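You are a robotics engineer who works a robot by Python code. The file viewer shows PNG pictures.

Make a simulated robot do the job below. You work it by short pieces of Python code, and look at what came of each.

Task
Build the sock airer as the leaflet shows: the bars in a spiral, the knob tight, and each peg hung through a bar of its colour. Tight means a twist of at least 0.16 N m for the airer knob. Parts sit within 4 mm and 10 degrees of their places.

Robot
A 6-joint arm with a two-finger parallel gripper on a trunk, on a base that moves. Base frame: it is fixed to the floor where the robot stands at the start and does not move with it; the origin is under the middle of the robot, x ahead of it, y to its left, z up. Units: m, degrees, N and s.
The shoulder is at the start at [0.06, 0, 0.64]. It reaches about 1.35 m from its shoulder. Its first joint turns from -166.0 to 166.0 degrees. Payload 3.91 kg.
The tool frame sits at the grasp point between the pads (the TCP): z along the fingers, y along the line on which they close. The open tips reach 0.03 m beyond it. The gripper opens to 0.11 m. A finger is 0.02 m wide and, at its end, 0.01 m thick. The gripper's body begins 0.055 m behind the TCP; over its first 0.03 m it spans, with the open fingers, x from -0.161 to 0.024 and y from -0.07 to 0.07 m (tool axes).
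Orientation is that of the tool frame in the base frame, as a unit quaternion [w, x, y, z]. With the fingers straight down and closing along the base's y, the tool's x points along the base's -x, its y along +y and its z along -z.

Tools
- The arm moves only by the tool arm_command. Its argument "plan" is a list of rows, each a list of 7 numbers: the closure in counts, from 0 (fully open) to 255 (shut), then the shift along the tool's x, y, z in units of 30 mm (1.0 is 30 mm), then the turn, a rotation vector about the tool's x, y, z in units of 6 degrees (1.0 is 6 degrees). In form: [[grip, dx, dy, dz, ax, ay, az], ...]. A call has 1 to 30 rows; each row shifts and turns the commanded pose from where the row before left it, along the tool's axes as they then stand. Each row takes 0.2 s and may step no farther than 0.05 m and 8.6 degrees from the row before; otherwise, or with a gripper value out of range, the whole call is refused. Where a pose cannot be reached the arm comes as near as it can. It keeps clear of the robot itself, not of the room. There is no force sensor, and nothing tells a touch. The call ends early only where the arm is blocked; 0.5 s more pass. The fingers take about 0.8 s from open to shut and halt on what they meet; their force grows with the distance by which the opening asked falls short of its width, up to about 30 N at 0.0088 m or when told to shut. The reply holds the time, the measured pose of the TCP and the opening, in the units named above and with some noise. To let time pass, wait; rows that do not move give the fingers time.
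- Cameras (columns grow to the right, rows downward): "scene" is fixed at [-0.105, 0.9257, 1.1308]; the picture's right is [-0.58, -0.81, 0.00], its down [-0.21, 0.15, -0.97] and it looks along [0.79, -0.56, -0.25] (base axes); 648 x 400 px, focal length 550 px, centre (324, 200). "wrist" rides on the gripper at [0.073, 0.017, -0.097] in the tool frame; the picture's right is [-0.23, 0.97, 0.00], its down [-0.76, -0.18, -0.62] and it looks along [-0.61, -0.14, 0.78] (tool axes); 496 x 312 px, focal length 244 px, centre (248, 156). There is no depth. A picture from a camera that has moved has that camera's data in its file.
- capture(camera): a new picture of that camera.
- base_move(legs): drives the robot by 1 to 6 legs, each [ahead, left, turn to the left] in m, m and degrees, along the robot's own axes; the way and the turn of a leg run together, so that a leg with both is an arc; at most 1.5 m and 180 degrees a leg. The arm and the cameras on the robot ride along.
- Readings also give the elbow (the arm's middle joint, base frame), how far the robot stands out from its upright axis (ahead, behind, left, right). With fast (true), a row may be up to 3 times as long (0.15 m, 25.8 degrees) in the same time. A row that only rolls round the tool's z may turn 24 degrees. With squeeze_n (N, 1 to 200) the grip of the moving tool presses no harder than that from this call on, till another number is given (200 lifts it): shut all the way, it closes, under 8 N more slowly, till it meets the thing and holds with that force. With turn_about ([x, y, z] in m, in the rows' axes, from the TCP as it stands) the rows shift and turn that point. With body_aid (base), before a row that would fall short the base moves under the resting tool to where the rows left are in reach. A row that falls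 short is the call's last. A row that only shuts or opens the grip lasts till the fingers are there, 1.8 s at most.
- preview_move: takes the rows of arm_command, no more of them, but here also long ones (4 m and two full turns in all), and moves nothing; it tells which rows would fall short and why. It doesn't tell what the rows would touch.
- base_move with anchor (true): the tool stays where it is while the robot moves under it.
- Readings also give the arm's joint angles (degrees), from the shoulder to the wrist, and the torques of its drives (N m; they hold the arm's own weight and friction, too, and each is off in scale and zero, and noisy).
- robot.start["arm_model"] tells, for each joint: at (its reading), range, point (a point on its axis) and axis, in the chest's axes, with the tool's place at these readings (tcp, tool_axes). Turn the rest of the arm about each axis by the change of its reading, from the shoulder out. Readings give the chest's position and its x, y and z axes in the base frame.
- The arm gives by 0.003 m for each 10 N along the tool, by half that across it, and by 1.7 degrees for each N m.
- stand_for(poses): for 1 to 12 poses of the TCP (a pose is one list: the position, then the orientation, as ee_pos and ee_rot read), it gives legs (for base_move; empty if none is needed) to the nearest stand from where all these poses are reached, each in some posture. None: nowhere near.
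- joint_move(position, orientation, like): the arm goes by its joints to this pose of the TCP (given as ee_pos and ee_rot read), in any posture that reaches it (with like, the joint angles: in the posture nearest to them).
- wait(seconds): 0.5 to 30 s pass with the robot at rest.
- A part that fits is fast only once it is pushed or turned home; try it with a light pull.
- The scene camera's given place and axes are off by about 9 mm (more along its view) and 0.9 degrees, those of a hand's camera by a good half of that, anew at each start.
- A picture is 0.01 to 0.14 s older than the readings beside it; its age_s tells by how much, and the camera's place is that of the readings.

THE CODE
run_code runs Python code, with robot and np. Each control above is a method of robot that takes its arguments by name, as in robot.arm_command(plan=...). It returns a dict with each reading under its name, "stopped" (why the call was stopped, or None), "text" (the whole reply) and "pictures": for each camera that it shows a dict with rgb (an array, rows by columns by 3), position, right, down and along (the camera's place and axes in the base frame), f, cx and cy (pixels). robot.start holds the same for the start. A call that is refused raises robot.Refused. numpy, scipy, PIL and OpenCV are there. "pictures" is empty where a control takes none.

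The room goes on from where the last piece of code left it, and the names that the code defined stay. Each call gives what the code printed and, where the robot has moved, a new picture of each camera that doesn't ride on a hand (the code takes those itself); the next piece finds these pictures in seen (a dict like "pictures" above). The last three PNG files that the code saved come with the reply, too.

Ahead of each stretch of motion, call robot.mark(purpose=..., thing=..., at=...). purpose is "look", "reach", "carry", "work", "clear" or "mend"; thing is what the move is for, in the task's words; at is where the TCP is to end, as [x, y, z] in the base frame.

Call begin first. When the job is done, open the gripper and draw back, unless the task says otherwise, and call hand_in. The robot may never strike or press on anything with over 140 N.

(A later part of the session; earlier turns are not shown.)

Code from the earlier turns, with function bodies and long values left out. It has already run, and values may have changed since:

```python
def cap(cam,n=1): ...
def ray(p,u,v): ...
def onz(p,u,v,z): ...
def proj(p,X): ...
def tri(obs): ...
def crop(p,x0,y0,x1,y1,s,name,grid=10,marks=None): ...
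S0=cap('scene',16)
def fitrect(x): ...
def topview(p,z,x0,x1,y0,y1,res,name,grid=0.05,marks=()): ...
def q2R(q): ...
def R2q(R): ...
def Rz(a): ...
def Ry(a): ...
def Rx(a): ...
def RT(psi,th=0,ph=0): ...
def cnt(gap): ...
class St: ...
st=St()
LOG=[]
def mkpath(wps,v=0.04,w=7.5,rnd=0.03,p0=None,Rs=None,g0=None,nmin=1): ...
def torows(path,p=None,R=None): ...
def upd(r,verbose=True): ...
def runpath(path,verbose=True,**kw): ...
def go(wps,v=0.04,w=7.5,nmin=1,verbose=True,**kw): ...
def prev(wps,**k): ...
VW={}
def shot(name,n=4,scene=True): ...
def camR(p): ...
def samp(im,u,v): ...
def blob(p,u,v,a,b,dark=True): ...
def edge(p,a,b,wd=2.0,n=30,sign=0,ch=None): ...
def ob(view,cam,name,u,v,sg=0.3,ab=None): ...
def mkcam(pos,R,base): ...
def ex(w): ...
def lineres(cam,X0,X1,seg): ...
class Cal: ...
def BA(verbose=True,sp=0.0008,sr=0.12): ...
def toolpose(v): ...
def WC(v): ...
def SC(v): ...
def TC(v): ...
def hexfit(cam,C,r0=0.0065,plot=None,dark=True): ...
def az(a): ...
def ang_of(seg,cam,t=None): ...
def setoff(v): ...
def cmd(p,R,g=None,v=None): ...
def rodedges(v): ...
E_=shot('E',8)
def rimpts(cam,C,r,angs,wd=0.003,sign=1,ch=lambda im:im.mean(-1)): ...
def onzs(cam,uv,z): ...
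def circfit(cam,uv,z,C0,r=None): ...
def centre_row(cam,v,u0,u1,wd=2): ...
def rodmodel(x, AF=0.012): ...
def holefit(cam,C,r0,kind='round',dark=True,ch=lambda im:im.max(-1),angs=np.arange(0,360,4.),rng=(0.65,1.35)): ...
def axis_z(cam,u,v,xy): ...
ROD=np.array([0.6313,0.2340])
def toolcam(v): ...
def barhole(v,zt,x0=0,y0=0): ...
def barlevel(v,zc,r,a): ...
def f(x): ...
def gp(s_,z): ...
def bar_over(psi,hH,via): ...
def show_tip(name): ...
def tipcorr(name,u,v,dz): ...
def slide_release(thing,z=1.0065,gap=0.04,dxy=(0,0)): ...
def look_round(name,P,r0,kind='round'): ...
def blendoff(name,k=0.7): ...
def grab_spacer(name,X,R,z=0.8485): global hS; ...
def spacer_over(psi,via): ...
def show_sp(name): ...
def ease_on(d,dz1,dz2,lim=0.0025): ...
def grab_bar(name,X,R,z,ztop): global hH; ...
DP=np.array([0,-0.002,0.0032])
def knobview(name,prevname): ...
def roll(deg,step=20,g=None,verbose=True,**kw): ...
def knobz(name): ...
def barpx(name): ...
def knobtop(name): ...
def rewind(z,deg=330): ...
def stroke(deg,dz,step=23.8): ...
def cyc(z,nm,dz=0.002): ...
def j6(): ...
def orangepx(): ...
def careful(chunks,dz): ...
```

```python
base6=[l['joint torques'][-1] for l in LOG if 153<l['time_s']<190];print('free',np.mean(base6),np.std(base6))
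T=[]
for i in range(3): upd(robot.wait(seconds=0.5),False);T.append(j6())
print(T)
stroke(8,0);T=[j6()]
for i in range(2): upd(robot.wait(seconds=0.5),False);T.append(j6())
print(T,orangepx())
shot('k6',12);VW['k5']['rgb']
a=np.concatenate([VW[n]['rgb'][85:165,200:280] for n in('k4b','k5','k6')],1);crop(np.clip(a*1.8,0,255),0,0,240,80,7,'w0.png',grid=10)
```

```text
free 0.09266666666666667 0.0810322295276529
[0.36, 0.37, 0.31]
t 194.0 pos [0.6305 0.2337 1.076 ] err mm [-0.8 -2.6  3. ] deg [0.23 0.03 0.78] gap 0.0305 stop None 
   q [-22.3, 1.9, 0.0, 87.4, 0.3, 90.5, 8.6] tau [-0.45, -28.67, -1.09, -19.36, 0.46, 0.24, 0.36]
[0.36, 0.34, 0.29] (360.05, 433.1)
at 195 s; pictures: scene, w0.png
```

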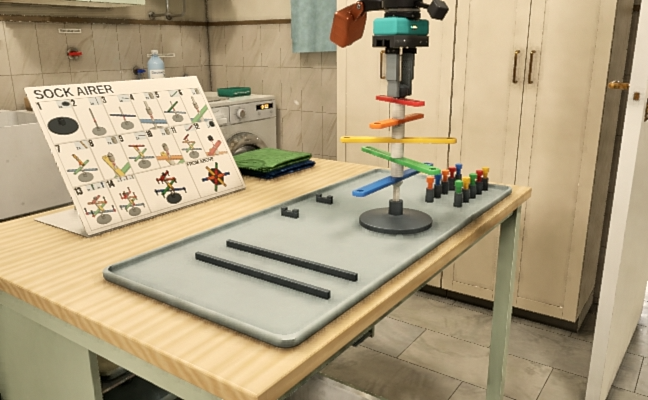

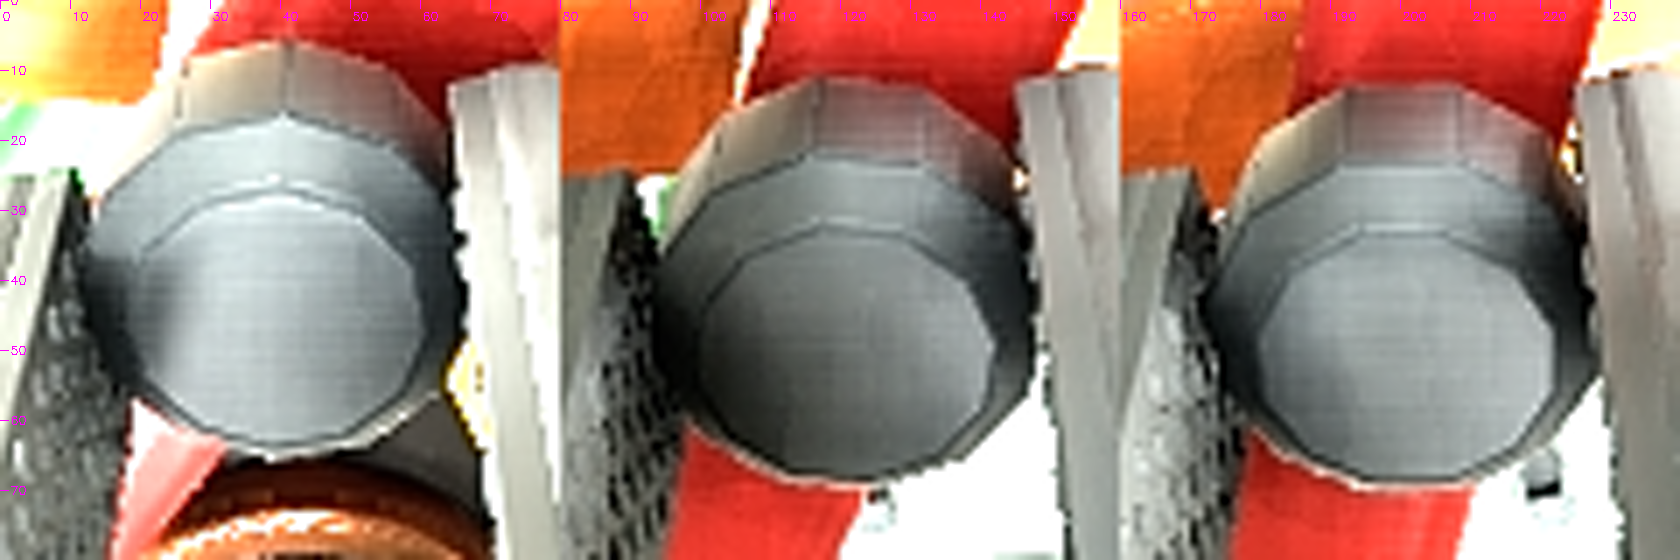

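```python
crop(E_,215,0,310,70,14,'w0.png',grid=5)
crop(S0,420,158,495,212,20,'top.png',grid=5)
for n in('AT','AW','k4a'):
    pass
a=np.concatenate([VW[n]['rgb'][0:230] for n in('k4a','k6')],0);crop(a,0,0,496,460,2.5,'tray.png',grid=20)
```

```text
at 195 s; pictures: w0.png, top.png, tray.png
```

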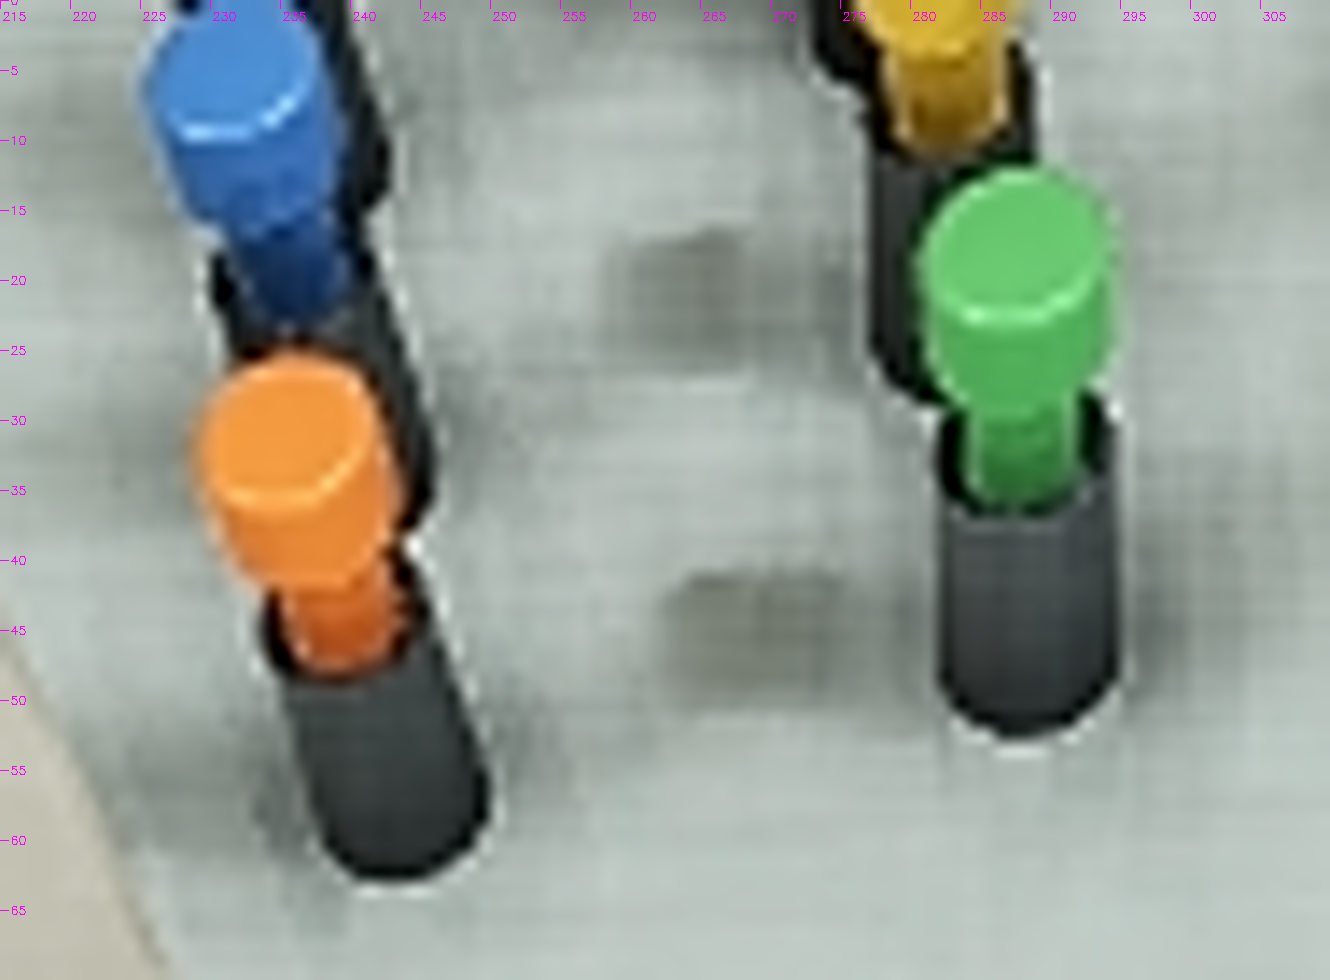

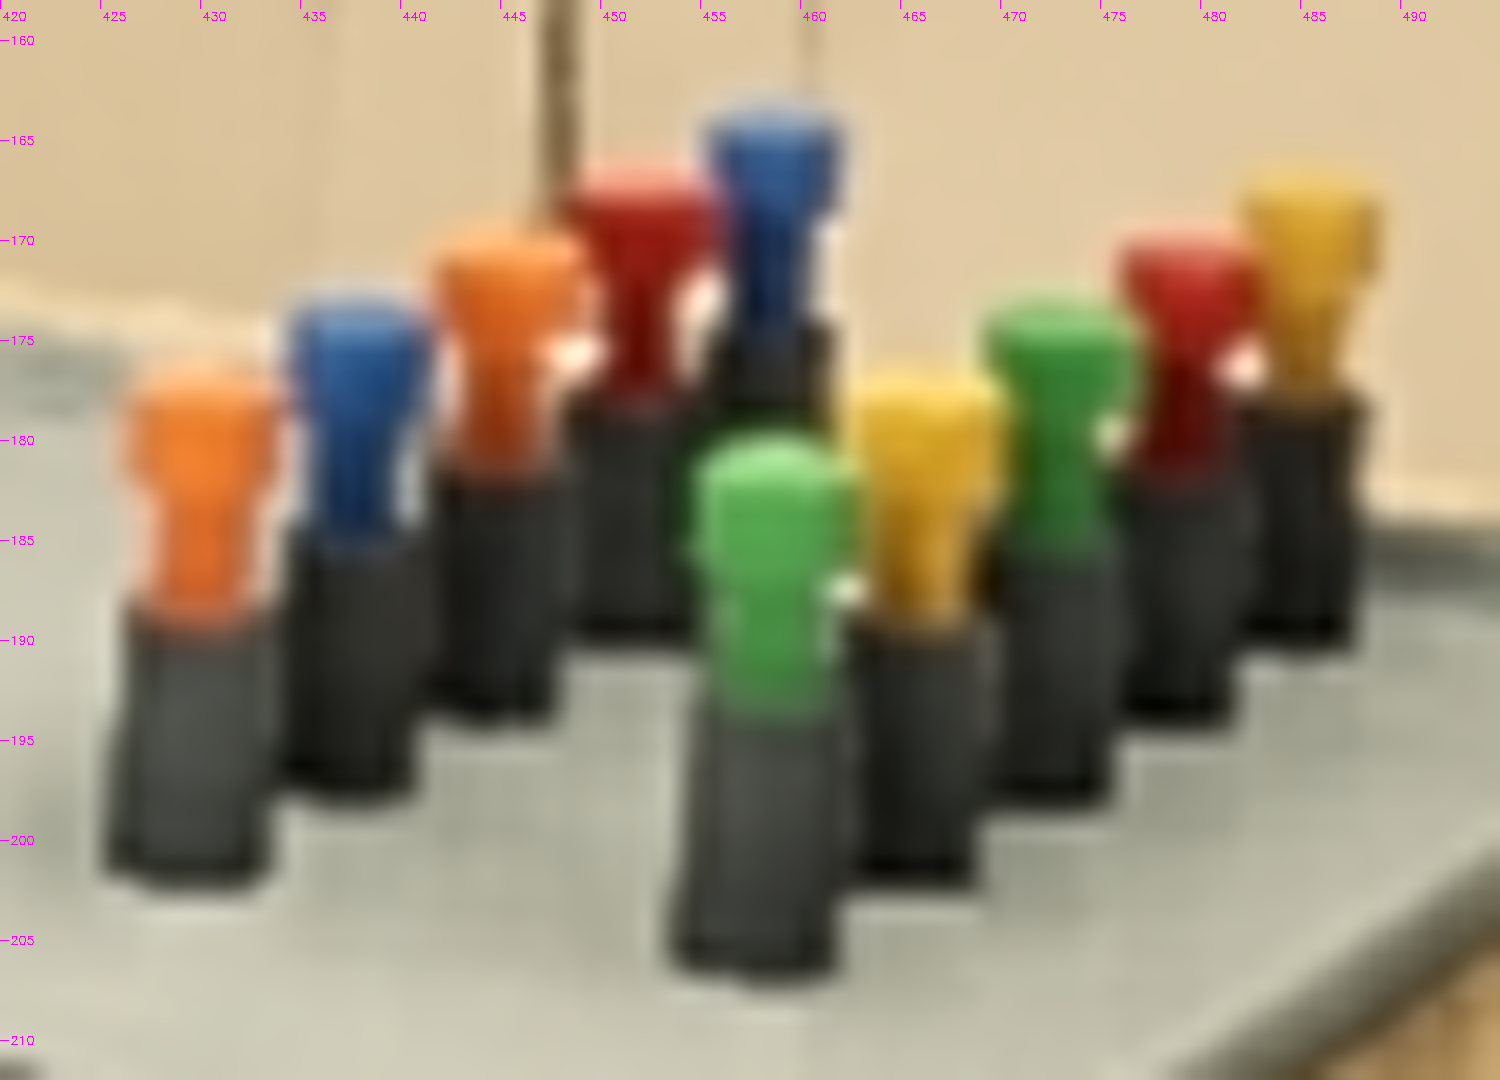

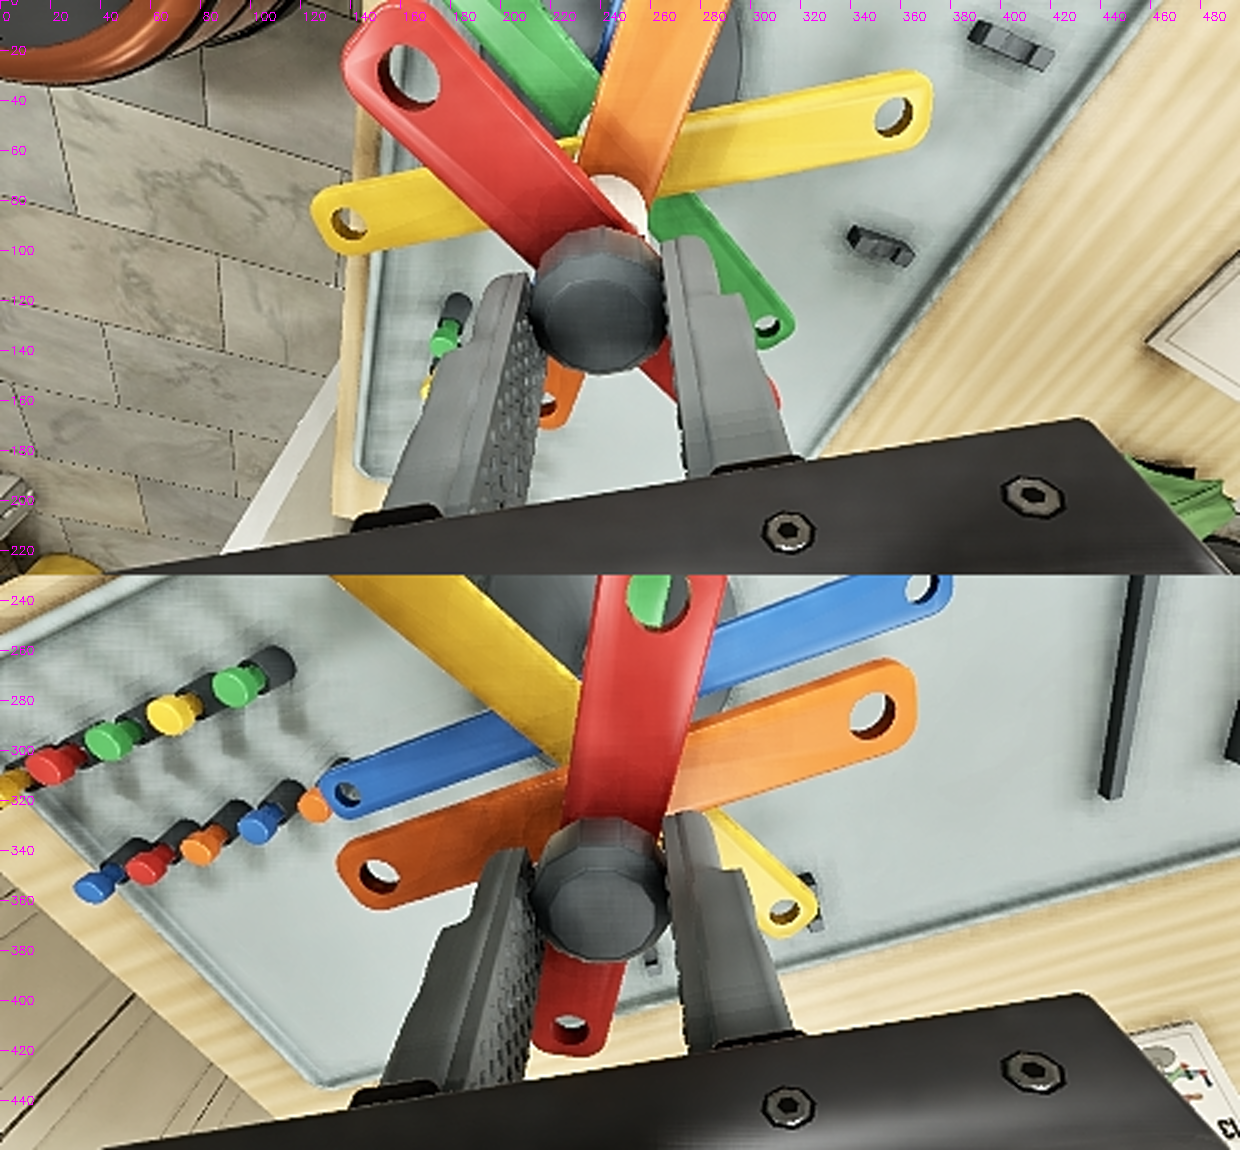

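```python
crop(VW['k6'],0,25,150,140,10,'w0.png',grid=5)
cE=WC('E');cS=SC('start')
print(tri([(cE,235.6,30.6),(cS,430.1,177.2)]),tri([(cE,287.7,17.3),(cS,458.8,180.9)]),tri([(cE,231.6,4.3),(cS,437.9,173.6)]))
ZB={'b':0.898,'g':0.934,'y':0.970,'o':1.006,'r':1.042};RB={'b':0.1295,'g':0.112,'y':0.0937,'o':0.076,'r':0.058};AB={'b':109.5,'g':169.5,'y':49.5,'o':109.5,'r':169.5}
HOLE={k+str(i):np.r_[ROD+RB[k]*az(AB[k]+180*i)[:2],ZB[k]] for k in ZB for i in(0,1)}
for v in('k6','k5','k4a','k4b','AW','AS','AT','AQ','k3a'):
    c=WC(v);out=[]
    for k,X in HOLE.items():
        u=proj(c,X)
        if 15<u[0]<480 and 12<u[1]<185:
            o=holefit(c,X,0.006)
            if o[3]<0.13 and 11.3<o[1]<12.7: out.append((k,np.round((o[0]-X)[:2]*1000,1).tolist(),float(o[1])))
    print(v,out)
```

```text
(array([0.6997, 0.0723, 0.8586]), [array([-0.3,  0.3]), array([ 0.2, -0.1])]) (array([0.6384, 0.0512, 0.8594]), [array([-0.2,  0.2]), array([ 0.1, -0.1])]) (array([0.7132, 0.0342, 0.8586]), [array([-0.2,  0.3]), array([ 0.2, -0.1])])
k6 [('y0', [1.0, -0.5], 12.04)]
k5 [('b1', [-0.2, -0.6], 12.03), ('o0', [1.6, 0.8], 11.72)]
k4a [('y0', [1.0, -0.6], 12.08), ('y1', [-1.0, -0.7], 12.19), ('r0', [-0.5, -0.4], 12.0)]
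k4b [('r1', [-0.2, -0.4], 12.1)]
AW [('y0', [0.9, -1.2], 12.24), ('y1', [-0.9, -1.4], 12.26), ('r0', [-0.6, -0.9], 11.93)]
AS []
AT [('y0', [0.5, -0.6], 12.01), ('r0', [-0.4, 0.2], 11.83)]
AQ [('y1', [-2.1, -0.0], 12.01), ('o1', [-2.0, 0.2], 11.9)]
k3a [('y0', [0.7, -1.6], 12.01), ('y1', [-0.7, -0.5], 11.94), ('r0', [0.3, -0.3], 11.84)]
at 195 s; pictures: w0.png
```

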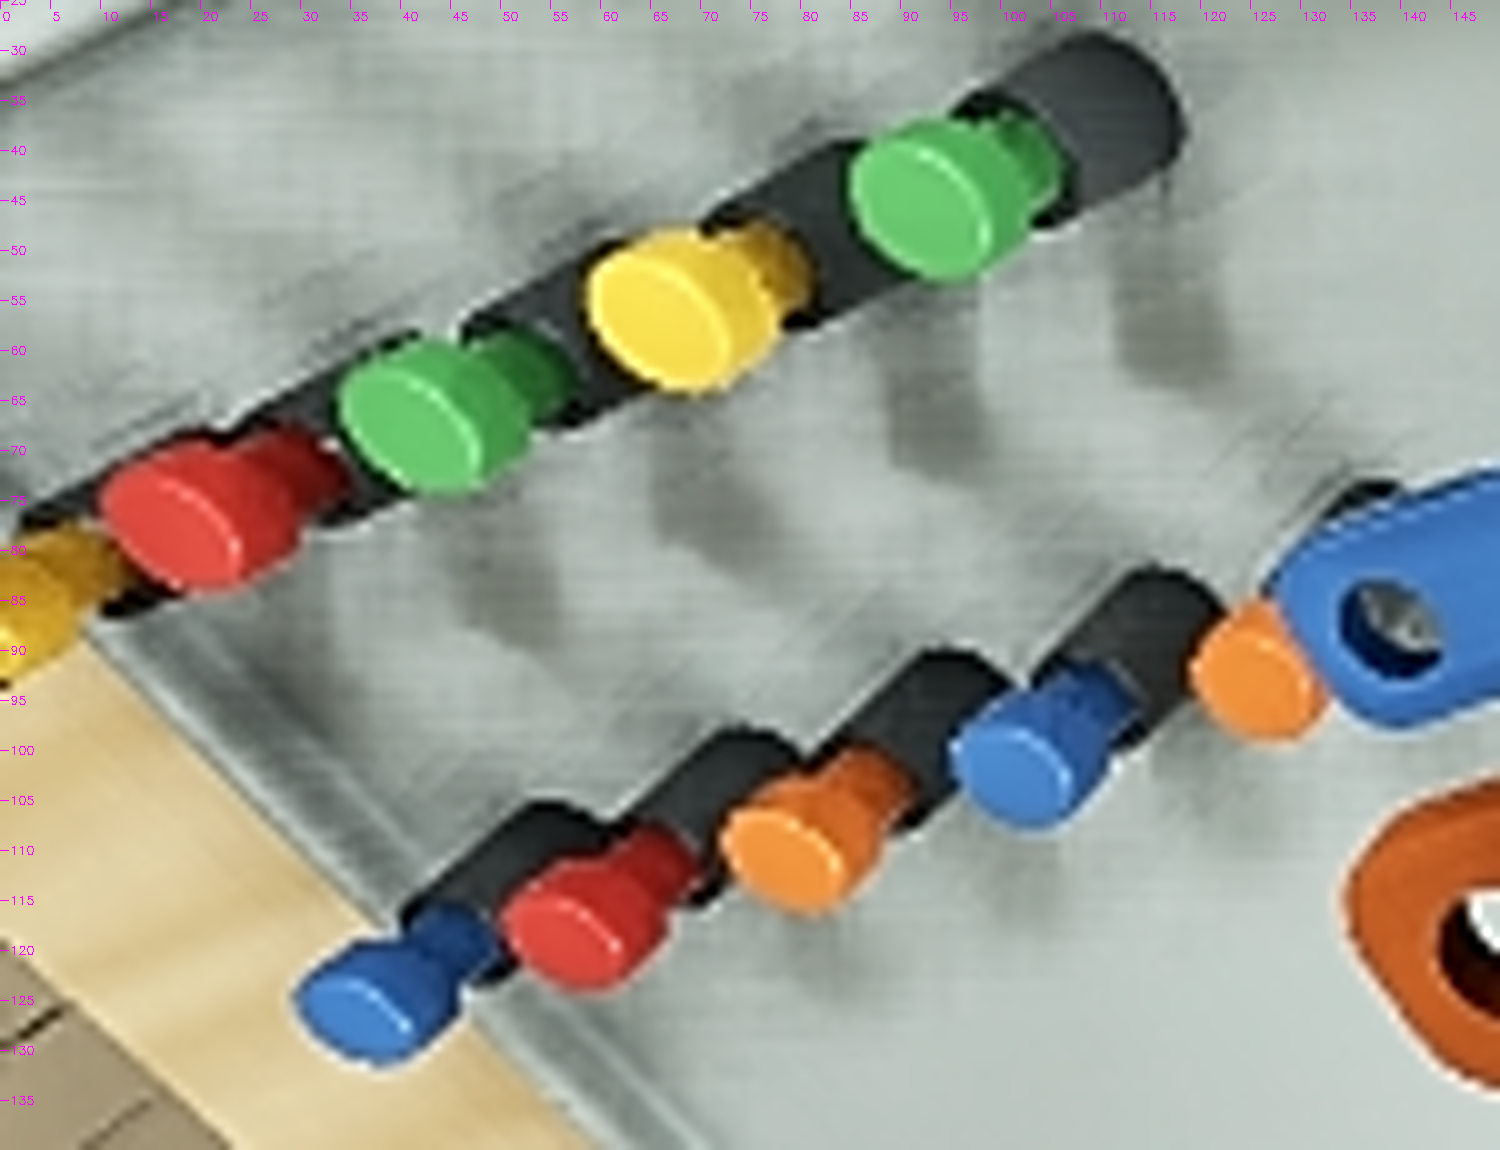

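```python
c=WC('k6')
pk={'F0':(124.6,93.8),'F1':(101,102.8),'F2':(78.3,111.2),'F3':(56.3,118.8),'F4':(35.3,126.8),'N0':(92,45.8),'N1':(66,57.3),'N2':(41,68),'N3':(17,78)}
ps={'F0':(430.1,177.2),'F1':(437.9,173.6),'F2':(445.4,170.2),'F3':(452.1,167.2),'F4':(458.6,164.1),'N0':(458.8,180.9),'N1':(466.3,177.2),'N2':(473,173.7),'N3':(479.6,170.3),'N4':(485.6,167.4)}
PEG={}
for k in ps:
    base=np.array([0.6997,0.0723,0.859]) if k[0]=='F' else np.array([0.6384,0.0509,0.859]);PEG[k]=base+int(k[1])*0.040*az(289.5)
    print(k,PEG[k],np.round((onz(c,*pk[k],0.859)-PEG[k])*1000,1) if k in pk else '',np.round(proj(cS,PEG[k])-ps[k],1))
RB={'b':0.1298,'g':0.112,'y':0.094,'o':0.076,'r':0.058}
HOLE={k+str(i):np.r_[ROD+[0,-0.0003]+RB[k]*az(AB[k]+180*i)[:2],ZB[k]] for k in ZB for i in(0,1)}
def cyl(C,r,z0,z1):
    a=np.radians(np.arange(0,360,30));return np.array([[C[0]+r*np.cos(t),C[1]+r*np.sin(t),z] for t in a for z in np.linspace(z0,z1,max(2,int((z1-z0)/0.006)))])
left=set(PEG);placed=set()
def cloud(skip=None):
    Q=[cyl(ROD,0.012,0.82,1.045),cyl(ROD,0.016,1.045,1.067),cyl(ROD,0.069,0.81,0.817)]
    for k in ZB:
        L=RB[k]+0.0125
        Q.append(np.array([np.r_[ROD,0]+t*az(AB[k])+w_*az(AB[k]+90)+[0,0,z] for t in np.linspace(-L,L,int(2*L/0.005)) for w_ in(-.012,0,.012) for z in(ZB[k],ZB[k]-.008)]))
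    for k in PEG:
        if k!=skip: Q.append(cyl(PEG[k],0.008,0.805,0.859 if k in left else 0.834))
    for k in placed:
        if k!=skip: Q.append(cyl(HOLE[k],0.008,HOLE[k][2]-0.045,HOLE[k][2]+0.01))
    return np.concatenate(Q)
def boxd(Q,lo,hi):
    d=np.maximum(np.maximum(np.array(lo)-Q,Q-np.array(hi)),0);return np.sqrt((d*d).sum(1)).min()
def segd(Q,a,b):
    t=np.clip((Q-a)@(b-a)/((b-a)@(b-a)),0,1);return np.linalg.norm(Q-a-t[:,None]*(b-a),axis=1).min()
def clear(p,R,Q,gap=0.028,peg=None):
    T=(Q-p)@R;h=gap/2;D={}
    D['finger']=min(boxd(T,[-.01,h,-.055],[.01,h+.013,.03]),boxd(T,[-.01,-h-.013,-.055],[.01,-h,.03]))
    D['body']=min(boxd(T,[-.03,-.07,-.105],[.024,.07,-.055]),boxd(T,[-.055,-.025,-.105],[-.02,.025,-.053]))
    D['block']=min(boxd(T,[-.165,-.04,-.145],[-.08,.04,-.052]),boxd(T,[-.09,-.015,-.14],[0,.015,-.11]))
    D['cam']=min(np.linalg.norm(T-[.078,.022,-.109],axis=1).min()-.022,segd(T,np.array([.078,.022,-.12]),np.array([.03,.01,-.13]))-.015)
    D['wrist']=segd(T,np.array([0,0,-.14]),np.array([0,0,-.21]))-.06
    Wc=p-0.205*R[:,2];S=np.array([.06,0,.64]);v=Wc-S;rr=np.hypot(v[0],v[1]);L=np.linalg.norm(v)
    el=np.arctan2(v[2],rr)+np.arccos(np.clip((.595**2+L*L-.553**2)/(2*.595*L),-1,1));E=S+.595*np.r_[np.cos(el)*v[:2]/rr,np.sin(el)]
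    D['arm']=segd(Q,E,Wc)-.055
    if peg is not None: D['peg']=segd(Q,p+R@peg[0],p+R@peg[1])-.008
    return D
def pegpose(P,psi,th):
    R=RT(psi,th);zg=P[2]-(0.0032 if th else 0.005);return np.r_[P[:2],zg]-R@[0,0,0.026],R
def rep(P,psi,th,Q,lift=0.05):
    p,R=pegpose(P,psi,th);Ds=[clear(p+[0,0,z],R,Q) for z in np.linspace(0,lift,6)]
    return {k:round(min(d[k] for d in Ds)*1000) for k in Ds[0]}
for h,psi,th in(('b1',-70.5,-20),('b0',109.5,-20),('g1',-10.5,-20),('g0',169.5,-20),('y0',49.5,0),('y1',-130.5,0),('y1',-100,0),('o0',19.5,0),('o0',60,0),('o1',-20,0),('r0',20,0),('r1',20,0)):
    print(h,psi,th,rep(HOLE[h]+[0,0,0.012],psi,th,cloud()))
for k,psi,th in(('F1',-70.5,-20),('F1',-40,-20),('F4',19.5,-20),('N0',-40,-20),('N0',-10,-20),('N2',-10,-20),('F0',19.5,0),('F0',-20,0),('F0',-70,-20),('N1',19.5,0),('N1',-70,0),('N4',-100,0)):
    print(k,psi,th,rep(PEG[k],psi,th,cloud(k),0.06))
```

```text
F0 [0.6997 0.0723 0.859 ] [-0.3 -1.3  0. ] [ 0.2 -0.2]
F1 [0.7131 0.0346 0.859 ] [-0.2 -0.5  0. ] [ 0.1 -0.2]
F2 [ 0.7264 -0.0031  0.859 ] [-0.5  0.1  0. ] [-0.1 -0.2]
F3 [ 0.7398 -0.0408  0.859 ] [-1.4  0.6  0. ] [ 0.1 -0.4]
F4 [ 0.7531 -0.0785  0.859 ] [-1.2  0.6  0. ] [ 0.2 -0.4]
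N0 [0.6384 0.0509 0.859 ] [-0.6 -0.1  0. ] [0.2 0.1]
N1 [0.6518 0.0132 0.859 ] [-0.4  0.3  0. ] [-0.1 -0. ]
N2 [ 0.6651 -0.0245  0.859 ] [-0.5  0.3  0. ] [-0.1 -0.1]
N3 [ 0.6785 -0.0622  0.859 ] [-0.9  0.2  0. ] [-0.2 -0.1]
N4 [ 0.6918 -0.0999  0.859 ]  [-0.1 -0.4]
b1 -70.5 -20 {'finger': 3, 'body': 47, 'block': 65, 'cam': 35, 'wrist': 54, 'arm': 113}
b0 109.5 -20 {'finger': 3, 'body': 46, 'block': 92, 'cam': 35, 'wrist': 53, 'arm': 111}
g1 -10.5 -20 {'finger': 2, 'body': 47, 'block': 93, 'cam': 35, 'wrist': 54, 'arm': 66}
g0 169.5 -20 {'finger': 2, 'body': 47, 'block': 92, 'cam': 35, 'wrist': 53, 'arm': 114}
y0 49.5 0 {'finger': 4, 'body': 29, 'block': 91, 'cam': 25, 'wrist': 49, 'arm': 89}
y1 -130.5 0 {'finger': 4, 'body': 29, 'block': 91, 'cam': 25, 'wrist': 49, 'arm': 106}
y1 -100 0 {'finger': 3, 'body': 42, 'block': 85, 'cam': 24, 'wrist': 49, 'arm': 106}
o0 19.5 0 {'finger': 3, 'body': 27, 'block': 76, 'cam': 98, 'wrist': 67, 'arm': 131}
o0 60 0 {'finger': 3, 'body': 28, 'block': 96, 'cam': 84, 'wrist': 67, 'arm': 131}
o1 -20 0 {'finger': 3, 'body': 28, 'block': 77, 'cam': 65, 'wrist': 67, 'arm': 132}
r0 20 0 {'finger': 3, 'body': 61, 'block': 62, 'cam': 135, 'wrist': 94, 'arm': 162}
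r1 20 0 {'finger': 3, 'body': 64, 'block': 106, 'cam': 96, 'wrist': 94, 'arm': 151}
F1 -70.5 -20 {'finger': 22, 'body': 52, 'block': 31, 'cam': 80, 'wrist': 93, 'arm': 147}
F1 -40 -20 {'finger': 14, 'body': 53, 'block': 41, 'cam': 70, 'wrist': 94, 'arm': 132}
F4 19.5 -20 {'finger': 5, 'body': 75, 'block': 103, 'cam': 130, 'wrist': 105, 'arm': 159}
N0 -40 -20 {'finger': 14, 'body': 40, 'block': 14, 'cam': 42, 'wrist': 76, 'arm': 111}
N0 -10 -20 {'finger': 3, 'body': 27, 'block': 39, 'cam': 55, 'wrist': 55, 'arm': 84}
N2 -10 -20 {'finger': 3, 'body': 52, 'block': 39, 'cam': 123, 'wrist': 93, 'arm': 146}
F0 19.5 0 {'finger': 5, 'body': 17, 'block': 63, 'cam': 61, 'wrist': 28, 'arm': 62}
F0 -20 0 {'finger': 8, 'body': 30, 'block': 76, 'cam': 9, 'wrist': 28, 'arm': 62}
F0 -70 -20 {'finger': 22, 'body': 52, 'block': 18, 'cam': 41, 'wrist': 84, 'arm': 116}
N1 19.5 0 {'finger': 5, 'body': 39, 'block': 49, 'cam': 117, 'wrist': 74, 'arm': 100}
N1 -70 0 {'finger': 25, 'body': 61, 'block': 73, 'cam': 31, 'wrist': 74, 'arm': 100}
N4 -100 0 {'finger': 17, 'body': 76, 'block': 128, 'cam': 108, 'wrist': 104, 'arm': 173}
at 195 s; pictures: none, as the robot has not moved
```

```python
def ang(R): return np.degrees(np.arctan2(-R[1,0],-R[0,0]))
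def plan(p1,R1,psi0,psi1,th0,th1,up0,up1,g,peg=None,skip=None,need=0.014,p0=None,R0=None,v1=0.015):
    """leave straight up by up0, arrive straight down by up1; picks the shortest clear way"""
    p0=st.p if p0 is None else p0;R0=st.R if R0 is None else R0
    Q=cloud(skip);a=p0+[0,0,up0];b=p1+[0,0,up1];best=None
    gap=0.016 if peg is not None else 0.11*(1-g/255)
    cands=[]
    for dz in(0,0.02,0.045,0.07,0.1,0.14,0.18,0.22):
        for out in(0,0.03,0.06,0.1,0.15,0.2,-0.06,-0.12,-0.2):
            vi=[]
            for t in(0.25,0.5,0.75):
                m=a+(b-a)*t;d=(b-a)*[1,1,0];n=np.array([-d[1],d[0],0])/max(np.linalg.norm(d),1e-6)
                if n@(np.r_[(a+b)[:2]/2-ROD,0])<0: n=-n
                sh=(1.0 if t==0.5 else 0.85)
                vi.append((m+sh*(out*n+[0,0,dz]),RT(psi0+(psi1-psi0)*t,th0+(th1-th0)*t),g))
            wp=[(a,R0,None,0.022)]+vi+[(b,R1,g),(p1,R1,g,v1)]
            L=sum(np.linalg.norm(x[0]-y[0]) for x,y in zip(wp[:-1],wp[1:]));cands.append((L,wp,dz,out))
    for L,wp,dz,out in sorted(cands,key=lambda c:c[0]):
        path=mkpath(wp,p0=p0,Rs=R0);worst=(1,'');pp=p0
        for p,R,_ in path:
            for q in(p,(p+pp)/2):
                D=clear(q+DP,R,Q,gap,peg)
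                if np.linalg.norm((q-p0)[:2])<0.012 or np.linalg.norm((q-p1)[:2])<0.012: D.pop('finger');D.pop('peg',None)
                k=min(D,key=D.get);worst=min(worst,(D[k],k))
            pp=p
            if worst[0]<need: break
        if worst[0]>=need: print('plan dz',dz,'out',out,'rows',len(path),'len %.2f'%L,'clear',worst);return path
    raise RuntimeError('no path')
def run_checked(path):
    r=robot.preview_move(plan=torows(path[:30]));assert 'every row is in reach' in r['text'],r['text']
    r=runpath(path);assert not r['stopped'];return r
GO=cnt(0.027)
def to_peg(k,psi,th,psi0,th0,up0,hover=0.022,name='peg'):
    p,R=pegpose(PEG[k],psi,th);st.dp=DP.copy();st.dR=np.eye(3)
    path=plan(p+[0,0,hover]-DP,R,psi0,psi,th0,th,up0,0.025,GO,skip=k)
    robot.mark(purpose='reach',thing=name,at=list(p));run_checked(path);st.psi,st.th=psi,th
robot.mark(purpose='clear',thing='airer knob',at=list(st.mp+[0,0,0.035]))
runpath([(st.p+[0,0,0.001],st.R,cnt(0.042))])
shot('k7',8)
to_peg('F1',-70.5,-20,ang(st.R),0,0.035,name='blue peg')
w=shot('p1',8);c=WC('p1')
crop(w,160,40,330,190,7,'w0.png',grid=10,marks=proj(c,np.array([PEG[k] for k in('F0','F1','F2','F3')])))
a=np.concatenate([VW[n]['scene']['rgb'][70:115,372:428] for n in('k7','p1')],1);crop(a,0,0,112,45,13,'top.png',grid=5)
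```

```text
t 195.6 pos [0.6299 0.2344 1.077 ] err mm [-1.4 -1.9  3. ] deg [ 0.34  0.04 -0.03] gap 0.0426 stop None 
   q [-22.3, 1.9, 0.0, 87.4, 0.3, 90.5, 9.3] tau [0.23, -30.41, -1.38, -22.45, 0.03, 0.15, 0.06]
plan dz 0.07 out 0 rows 17 len 0.35 clear (np.float64(0.0194062950004166), 'finger')
t 200.0 pos [0.7167 0.0263 0.9017] err mm [ 0.7 -1.9  2.7] deg [-0.02  0.04 -0.07] gap 0.0265 stop None 
   q [3.3, 9.3, 0.0, 98.1, 18.6, 80.9, 62.9] tau [-0.19, -35.83, -1.17, -20.99, 0.47, 0.25, 0.11]
at 200 s; pictures: scene, w0.png, top.png
```

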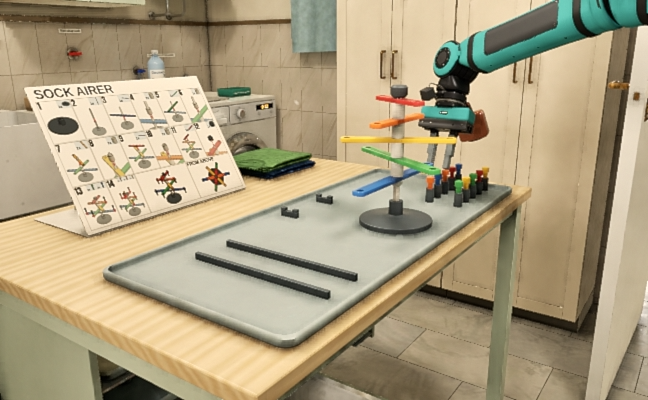

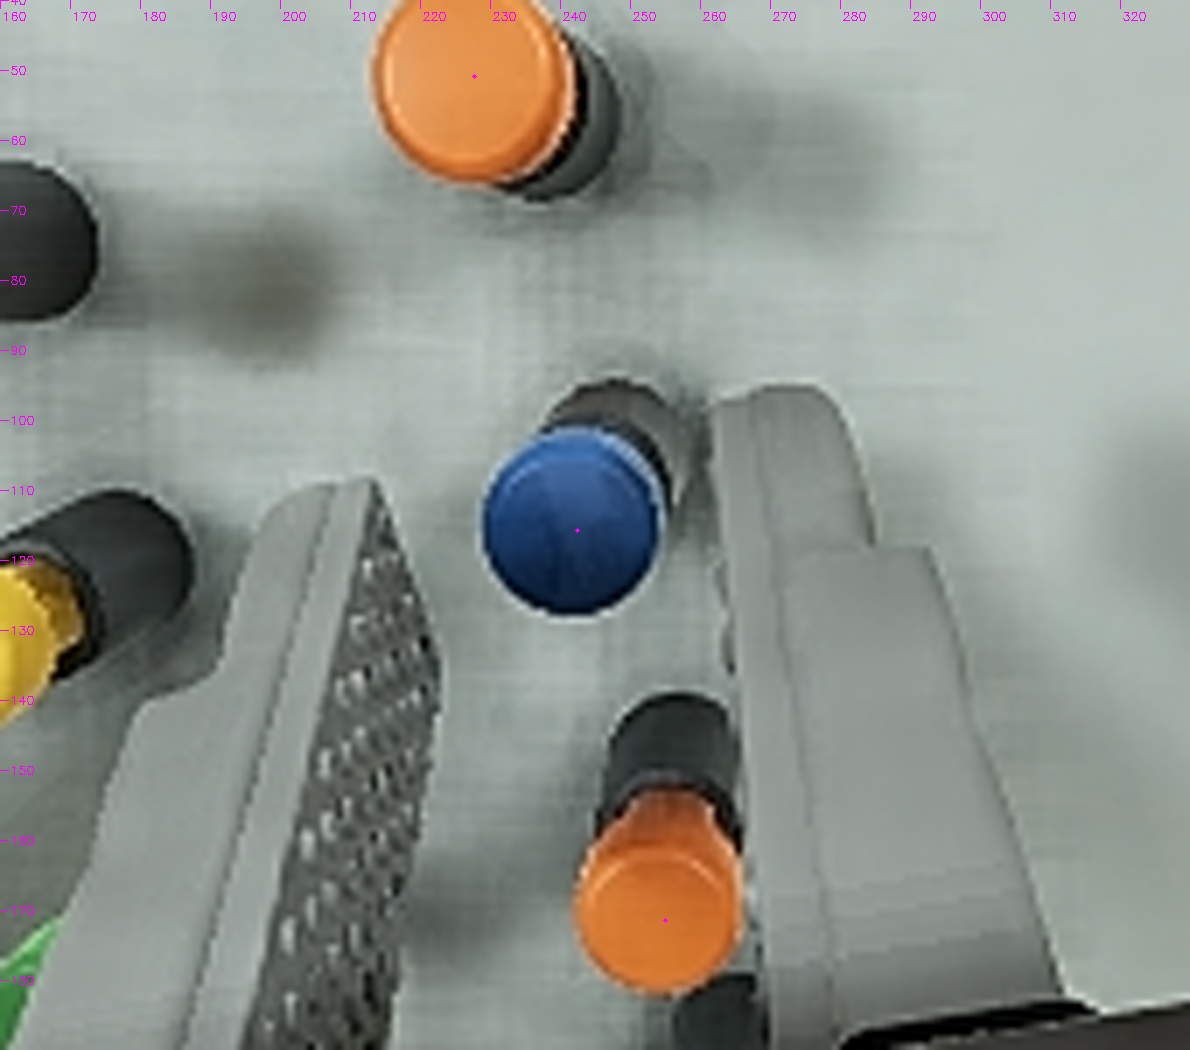

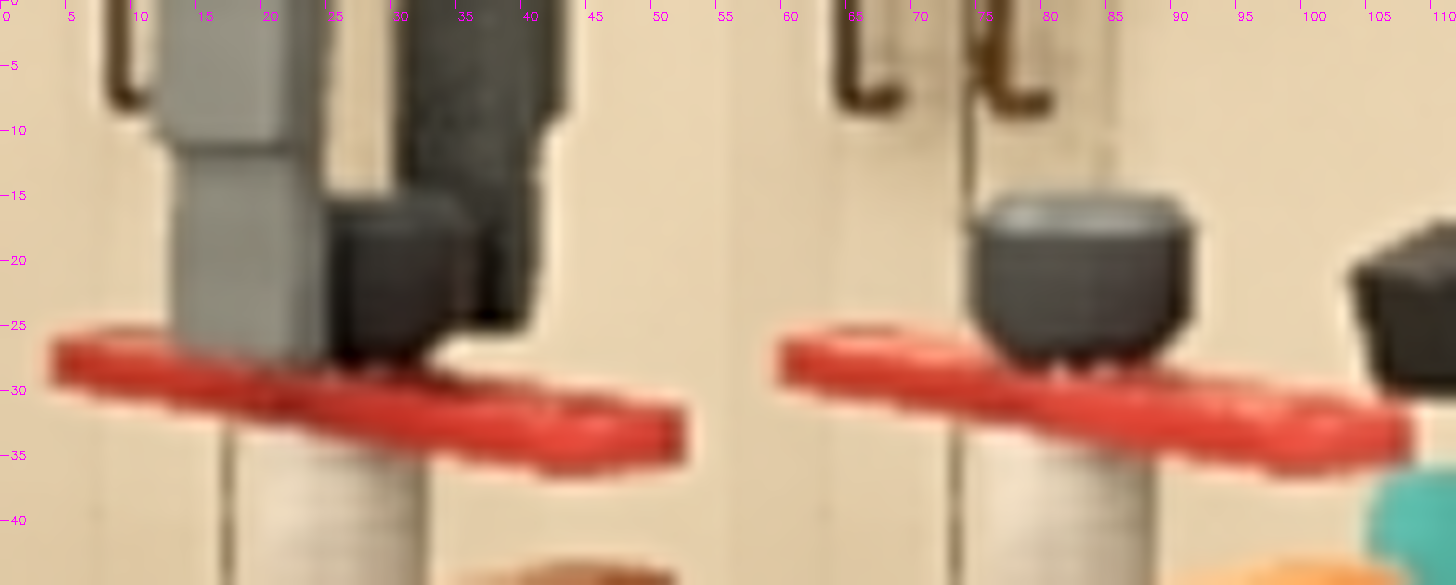

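```python
def sat(im): return (im.max(-1)-im.min(-1))/(im.max(-1)+25)
def headfit(c,P,r=0.008):
    d=P-c['position'];a0=np.degrees(np.arctan2(d[1],d[0]))
    return holefit(c,P-[0,0,0.001],r,'round',dark=False,ch=sat,angs=a0+np.arange(-80,81,4.),rng=(0.7,1.35))
def grab_peg(k,name):
    c=WC(name);o=headfit(c,PEG[k]);print('head',o,(o[0]-PEG[k])[:2]*1000)
    X=np.r_[o[0][:2],0.859] if (o[3]<0.2 and 14.5<o[1]<17.5 and np.linalg.norm((o[0]-PEG[k])[:2])<0.003) else PEG[k]
    blendoff(name);p,R=pegpose(X,st.psi,st.th)
    go([cmd(p,R)],v=0.011);runpath([(st.p,st.R,255)])
    assert 0.013<st.last['finger_gap']<0.0175
    left.discard(k);shot(name+'g',6)
grab_peg('F1','p1')
w=VW['p1g'];c=WC('p1g');o=headfit(c,PEG['F1']);p,R=toolpose('p1g');print(o,R.T@(o[0]+[0,0,.001]-p))
crop(w,200,80,290,160,10,'w0.png',grid=10,marks=proj(c,np.array([o[0]])))
crop(w['scene'],415,150,470,205,14,'top.png',grid=5)
```

```text
head (array([0.7123, 0.0345, 0.858 ]), np.float64(16.48), 0, 0.06) [-0.7581 -0.0773]
t 201.0 pos [0.7142 0.027  0.8801] err mm [-0.4 -0.9  2.5] deg [-0.04  0.12 -0.17] gap 0.0265 stop None 
   q [3.3, 9.6, 0.0, 100.1, 18.7, 78.8, 62.1] tau [0.23, -36.83, -0.66, -21.02, 0.38, 0.38, 0.22]
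t 201.6 pos [0.714  0.0272 0.88  ] err mm [-0.6 -0.7  2.4] deg [ 0.34 -0.12 -0.3 ] gap 0.0154 stop None 
   q [3.4, 9.6, 0.0, 100.2, 19.1, 78.6, 61.8] tau [0.8, -35.85, -1.16, -21.33, 0.29, 0.49, 0.02]
(array([0.7111, 0.0353, 0.858 ]), np.float64(16.44), 0, 0.11) [ 0.0003 -0.0003  0.0223]
at 202 s; pictures: scene, w0.png, top.png
```

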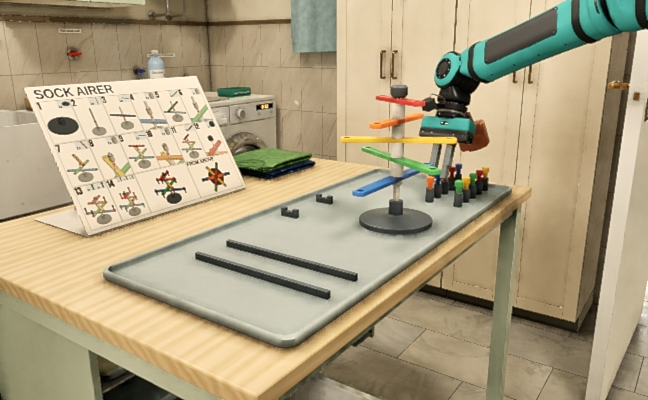

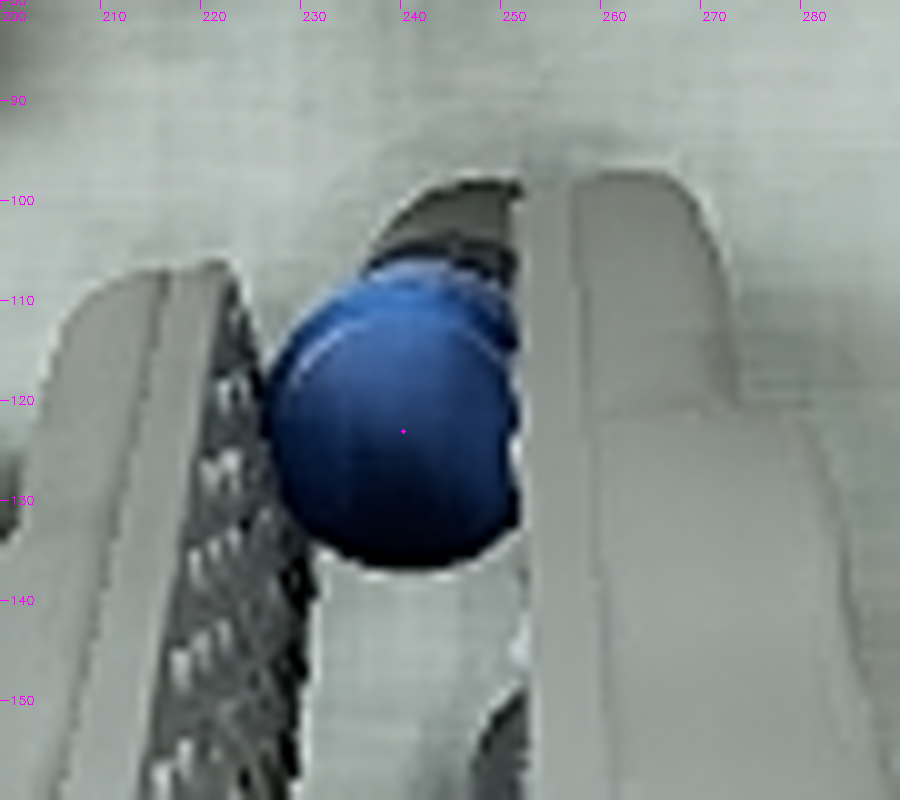

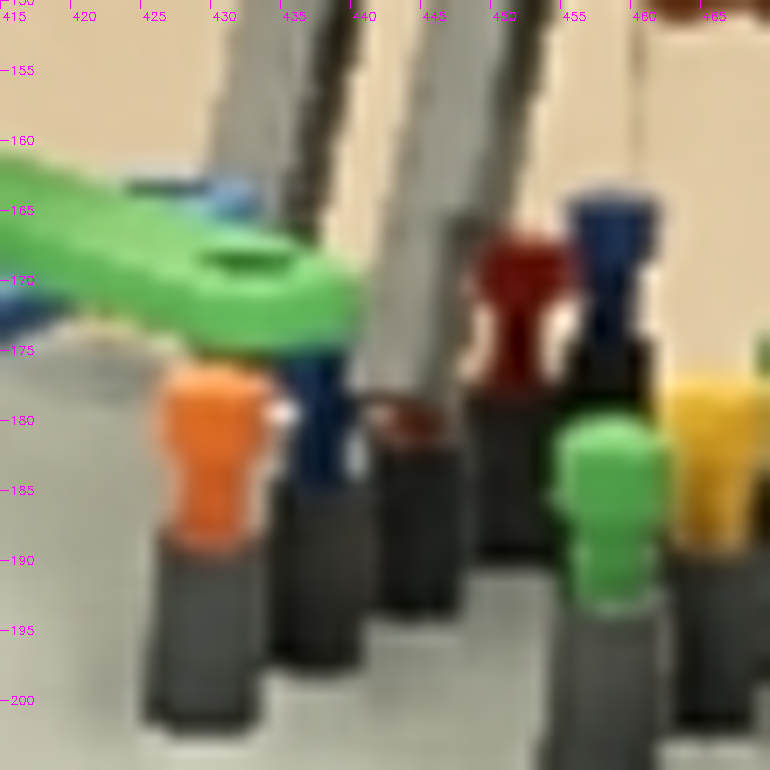

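```python
PL=0.0545
def peg_in_hand(name,k):
    c=WC(name);p,R=toolpose(name);o=headfit(c,PEG[k])
    top=R.T@(np.r_[o[0][:2],0.859]-p) if (o[3]<0.25 and 14.5<o[1]<17.5) else np.array([0,0,0.0225])
    top[1]=0;st.top=top;st.dn=RT(st.psi,st.th).T@[0,0,-1.];print('top',top,o[1:])
def to_hole(h,psi,name,hover=0.005,up0=0.045):
    R=RT(psi,st.th);p=HOLE[h]+[0,0,hover+PL]-R@st.top
    path=plan(p-DP,R,st.psi,psi,st.th,st.th,up0,0.018,255,peg=(st.top,st.top+PL*st.dn),skip=st.k,v1=0.01)
    robot.mark(purpose='carry',thing=name,at=list(p-[0,0,hover+PL-0.012]));run_checked(path);st.psi=psi
def show_peg(name,h,box=(205,65,285,145)):
    w=shot(name,8);c=WC(name);p,R=toolpose(name);T=p+R@(st.top+PL*st.dn);s_=SC(name)
    ring=lambda C,r:np.array([C+r*az(a) for a in range(0,360,30)])
    crop(w,*box,12,'w0.png',grid=5,marks=proj(c,np.r_[ring(HOLE[h],0.006),[T]]))
    u,v=proj(s_,HOLE[h]).astype(int);crop(w['scene'],u-25,max(v-45,0),u+25,v+15,14,'top.png',grid=5,marks=proj(s_,np.array([HOLE[h],T])))
    print('tip',T,'hole',HOLE[h],(HOLE[h]-T)*1000)
st.k='F1';peg_in_hand('p1g','F1')
to_hole('b1',-70.5,'blue peg')
show_peg('p1h','b1')
```

```text
top [0.0003 0.     0.0223] (np.float64(16.44), 0, 0.11)
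plan dz 0.045 out 0 rows 10 len 0.16 clear (np.float64(0.02435975022781331), 'peg')
t 204.0 pos [0.6774 0.1041 0.9776] err mm [ 0.1 -1.8  2.4] deg [ 0.34 -0.07 -0.01] gap 0.0154 stop None 
   q [-3.3, 4.3, 0.0, 96.2, 19.6, 85.2, 71.1] tau [-0.37, -32.38, -1.29, -21.53, 0.3, 0.3, 0.1]
tip [0.6746 0.1121 0.9026] hole [0.6746 0.1113 0.898 ] [ 0.043  -0.7151 -4.6096]
at 204 s; pictures: scene, w0.png, top.png
```

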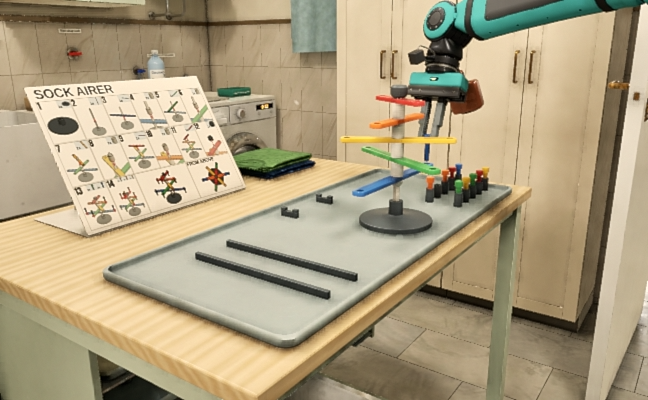

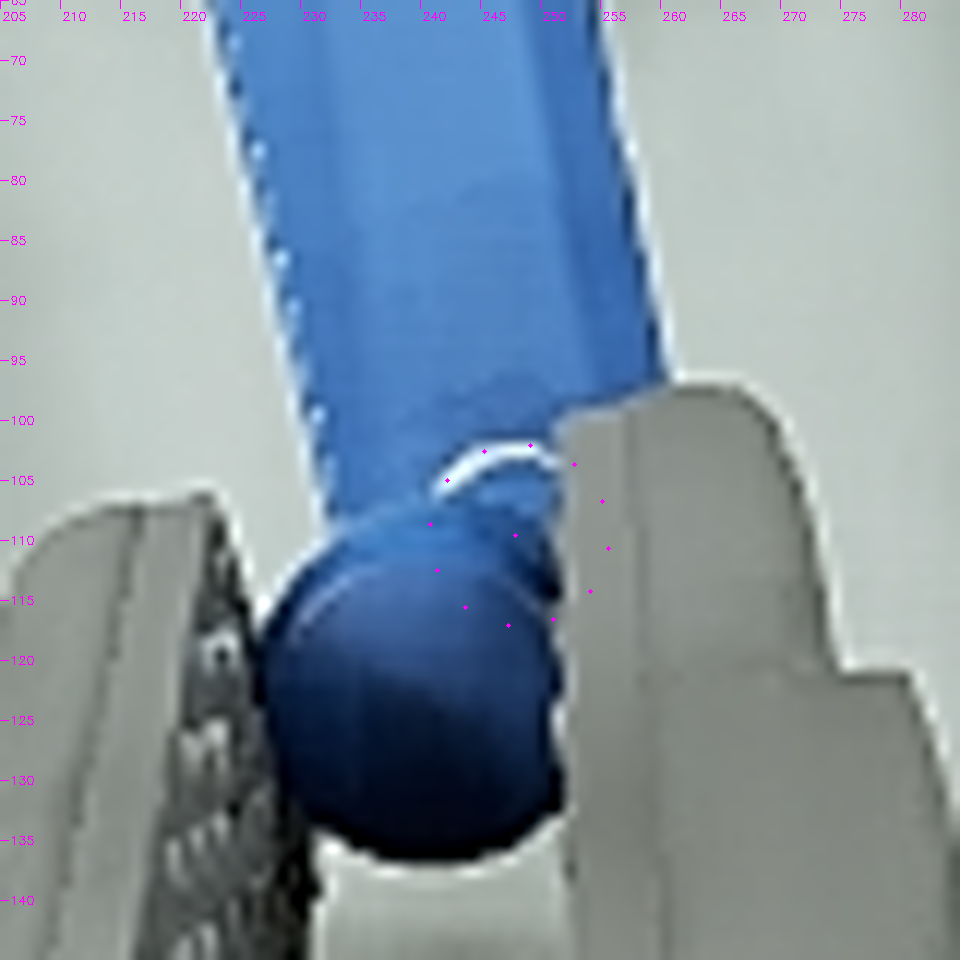

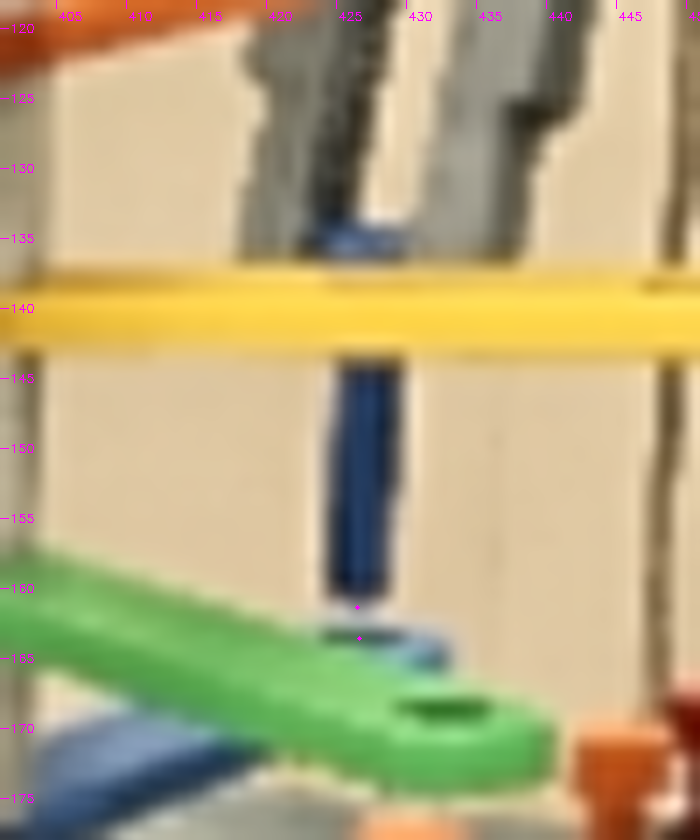

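```python
def headdiff(a,b):
    A_=VW[a]['rgb'][104:140,226:254];B_=VW[b]['rgb'][104:140,226:254]
    return round(float(np.abs(A_[8:]-B_[8:]).mean()),1)
def insert_peg(name,h,d,thing):
    p,R=toolpose(name);T=p+R@(st.top+PL*st.dn);hz=T[2]-HOLE[h][2];print('hover',hz)
    hz=float(np.clip(hz,0.003,0.007));d=np.r_[d[:2],0];p0=st.p.copy();pb=st.mp.copy()
    go([(p0+d+[0,0,-hz*0.5],None,255,0.003),(p0+d+[0,0,-hz-0.007],None,255,0.004)],verbose=False)
    lag=(st.mp[2]-pb[2])-(st.p[2]-p0[2]);w=shot(name+'i',3,scene=False)
    c=WC(name+'i');p,R=toolpose(name+'i');o=headfit(c,p+R@st.top);sh=R.T@(o[0]+[0,0,.001]-p)-st.top
    print('lag %.1f'%(lag*1000),'head shift',np.round(sh*1000,1),'tau',st.last['joint torques'][1:4:2])
    assert lag<0.003 and np.abs(sh).max()<0.0012
    go([(p0+d+[0,0,-hz-(PL-0.010)+0.0015],None,255,0.013)])
    robot.mark(purpose='clear',thing=thing,at=list(st.mp+[0,0,0.02]))
    runpath([(st.p,st.R,GO)],False);placed.add(h);shot(name+'r',4)
insert_peg('p1h','b1',np.array([0,-0.0005]),'blue peg')
w=VW['p1hr'];crop(w,200,70,290,160,8,'w0.png',grid=10);crop(w['scene'],400,130,470,205,11,'top.png',grid=5)
```

```text
hover 0.004609642542564463
lag -0.3 head shift [ 0.2 -0.2  0.1] tau [-32.94, -20.91]
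t 206.7 pos [0.6767 0.1026 0.9297] err mm [-0.6 -2.8  2.1] deg [ 0.37 -0.23 -0.04] gap 0.0154 stop None 
   q [-3.2, 4.9, 0.0, 100.6, 19.8, 80.5, 69.3] tau [1.51, -32.13, -0.88, -21.69, 0.32, 0.33, 0.12]
at 208 s; pictures: scene, w0.png, top.png
```

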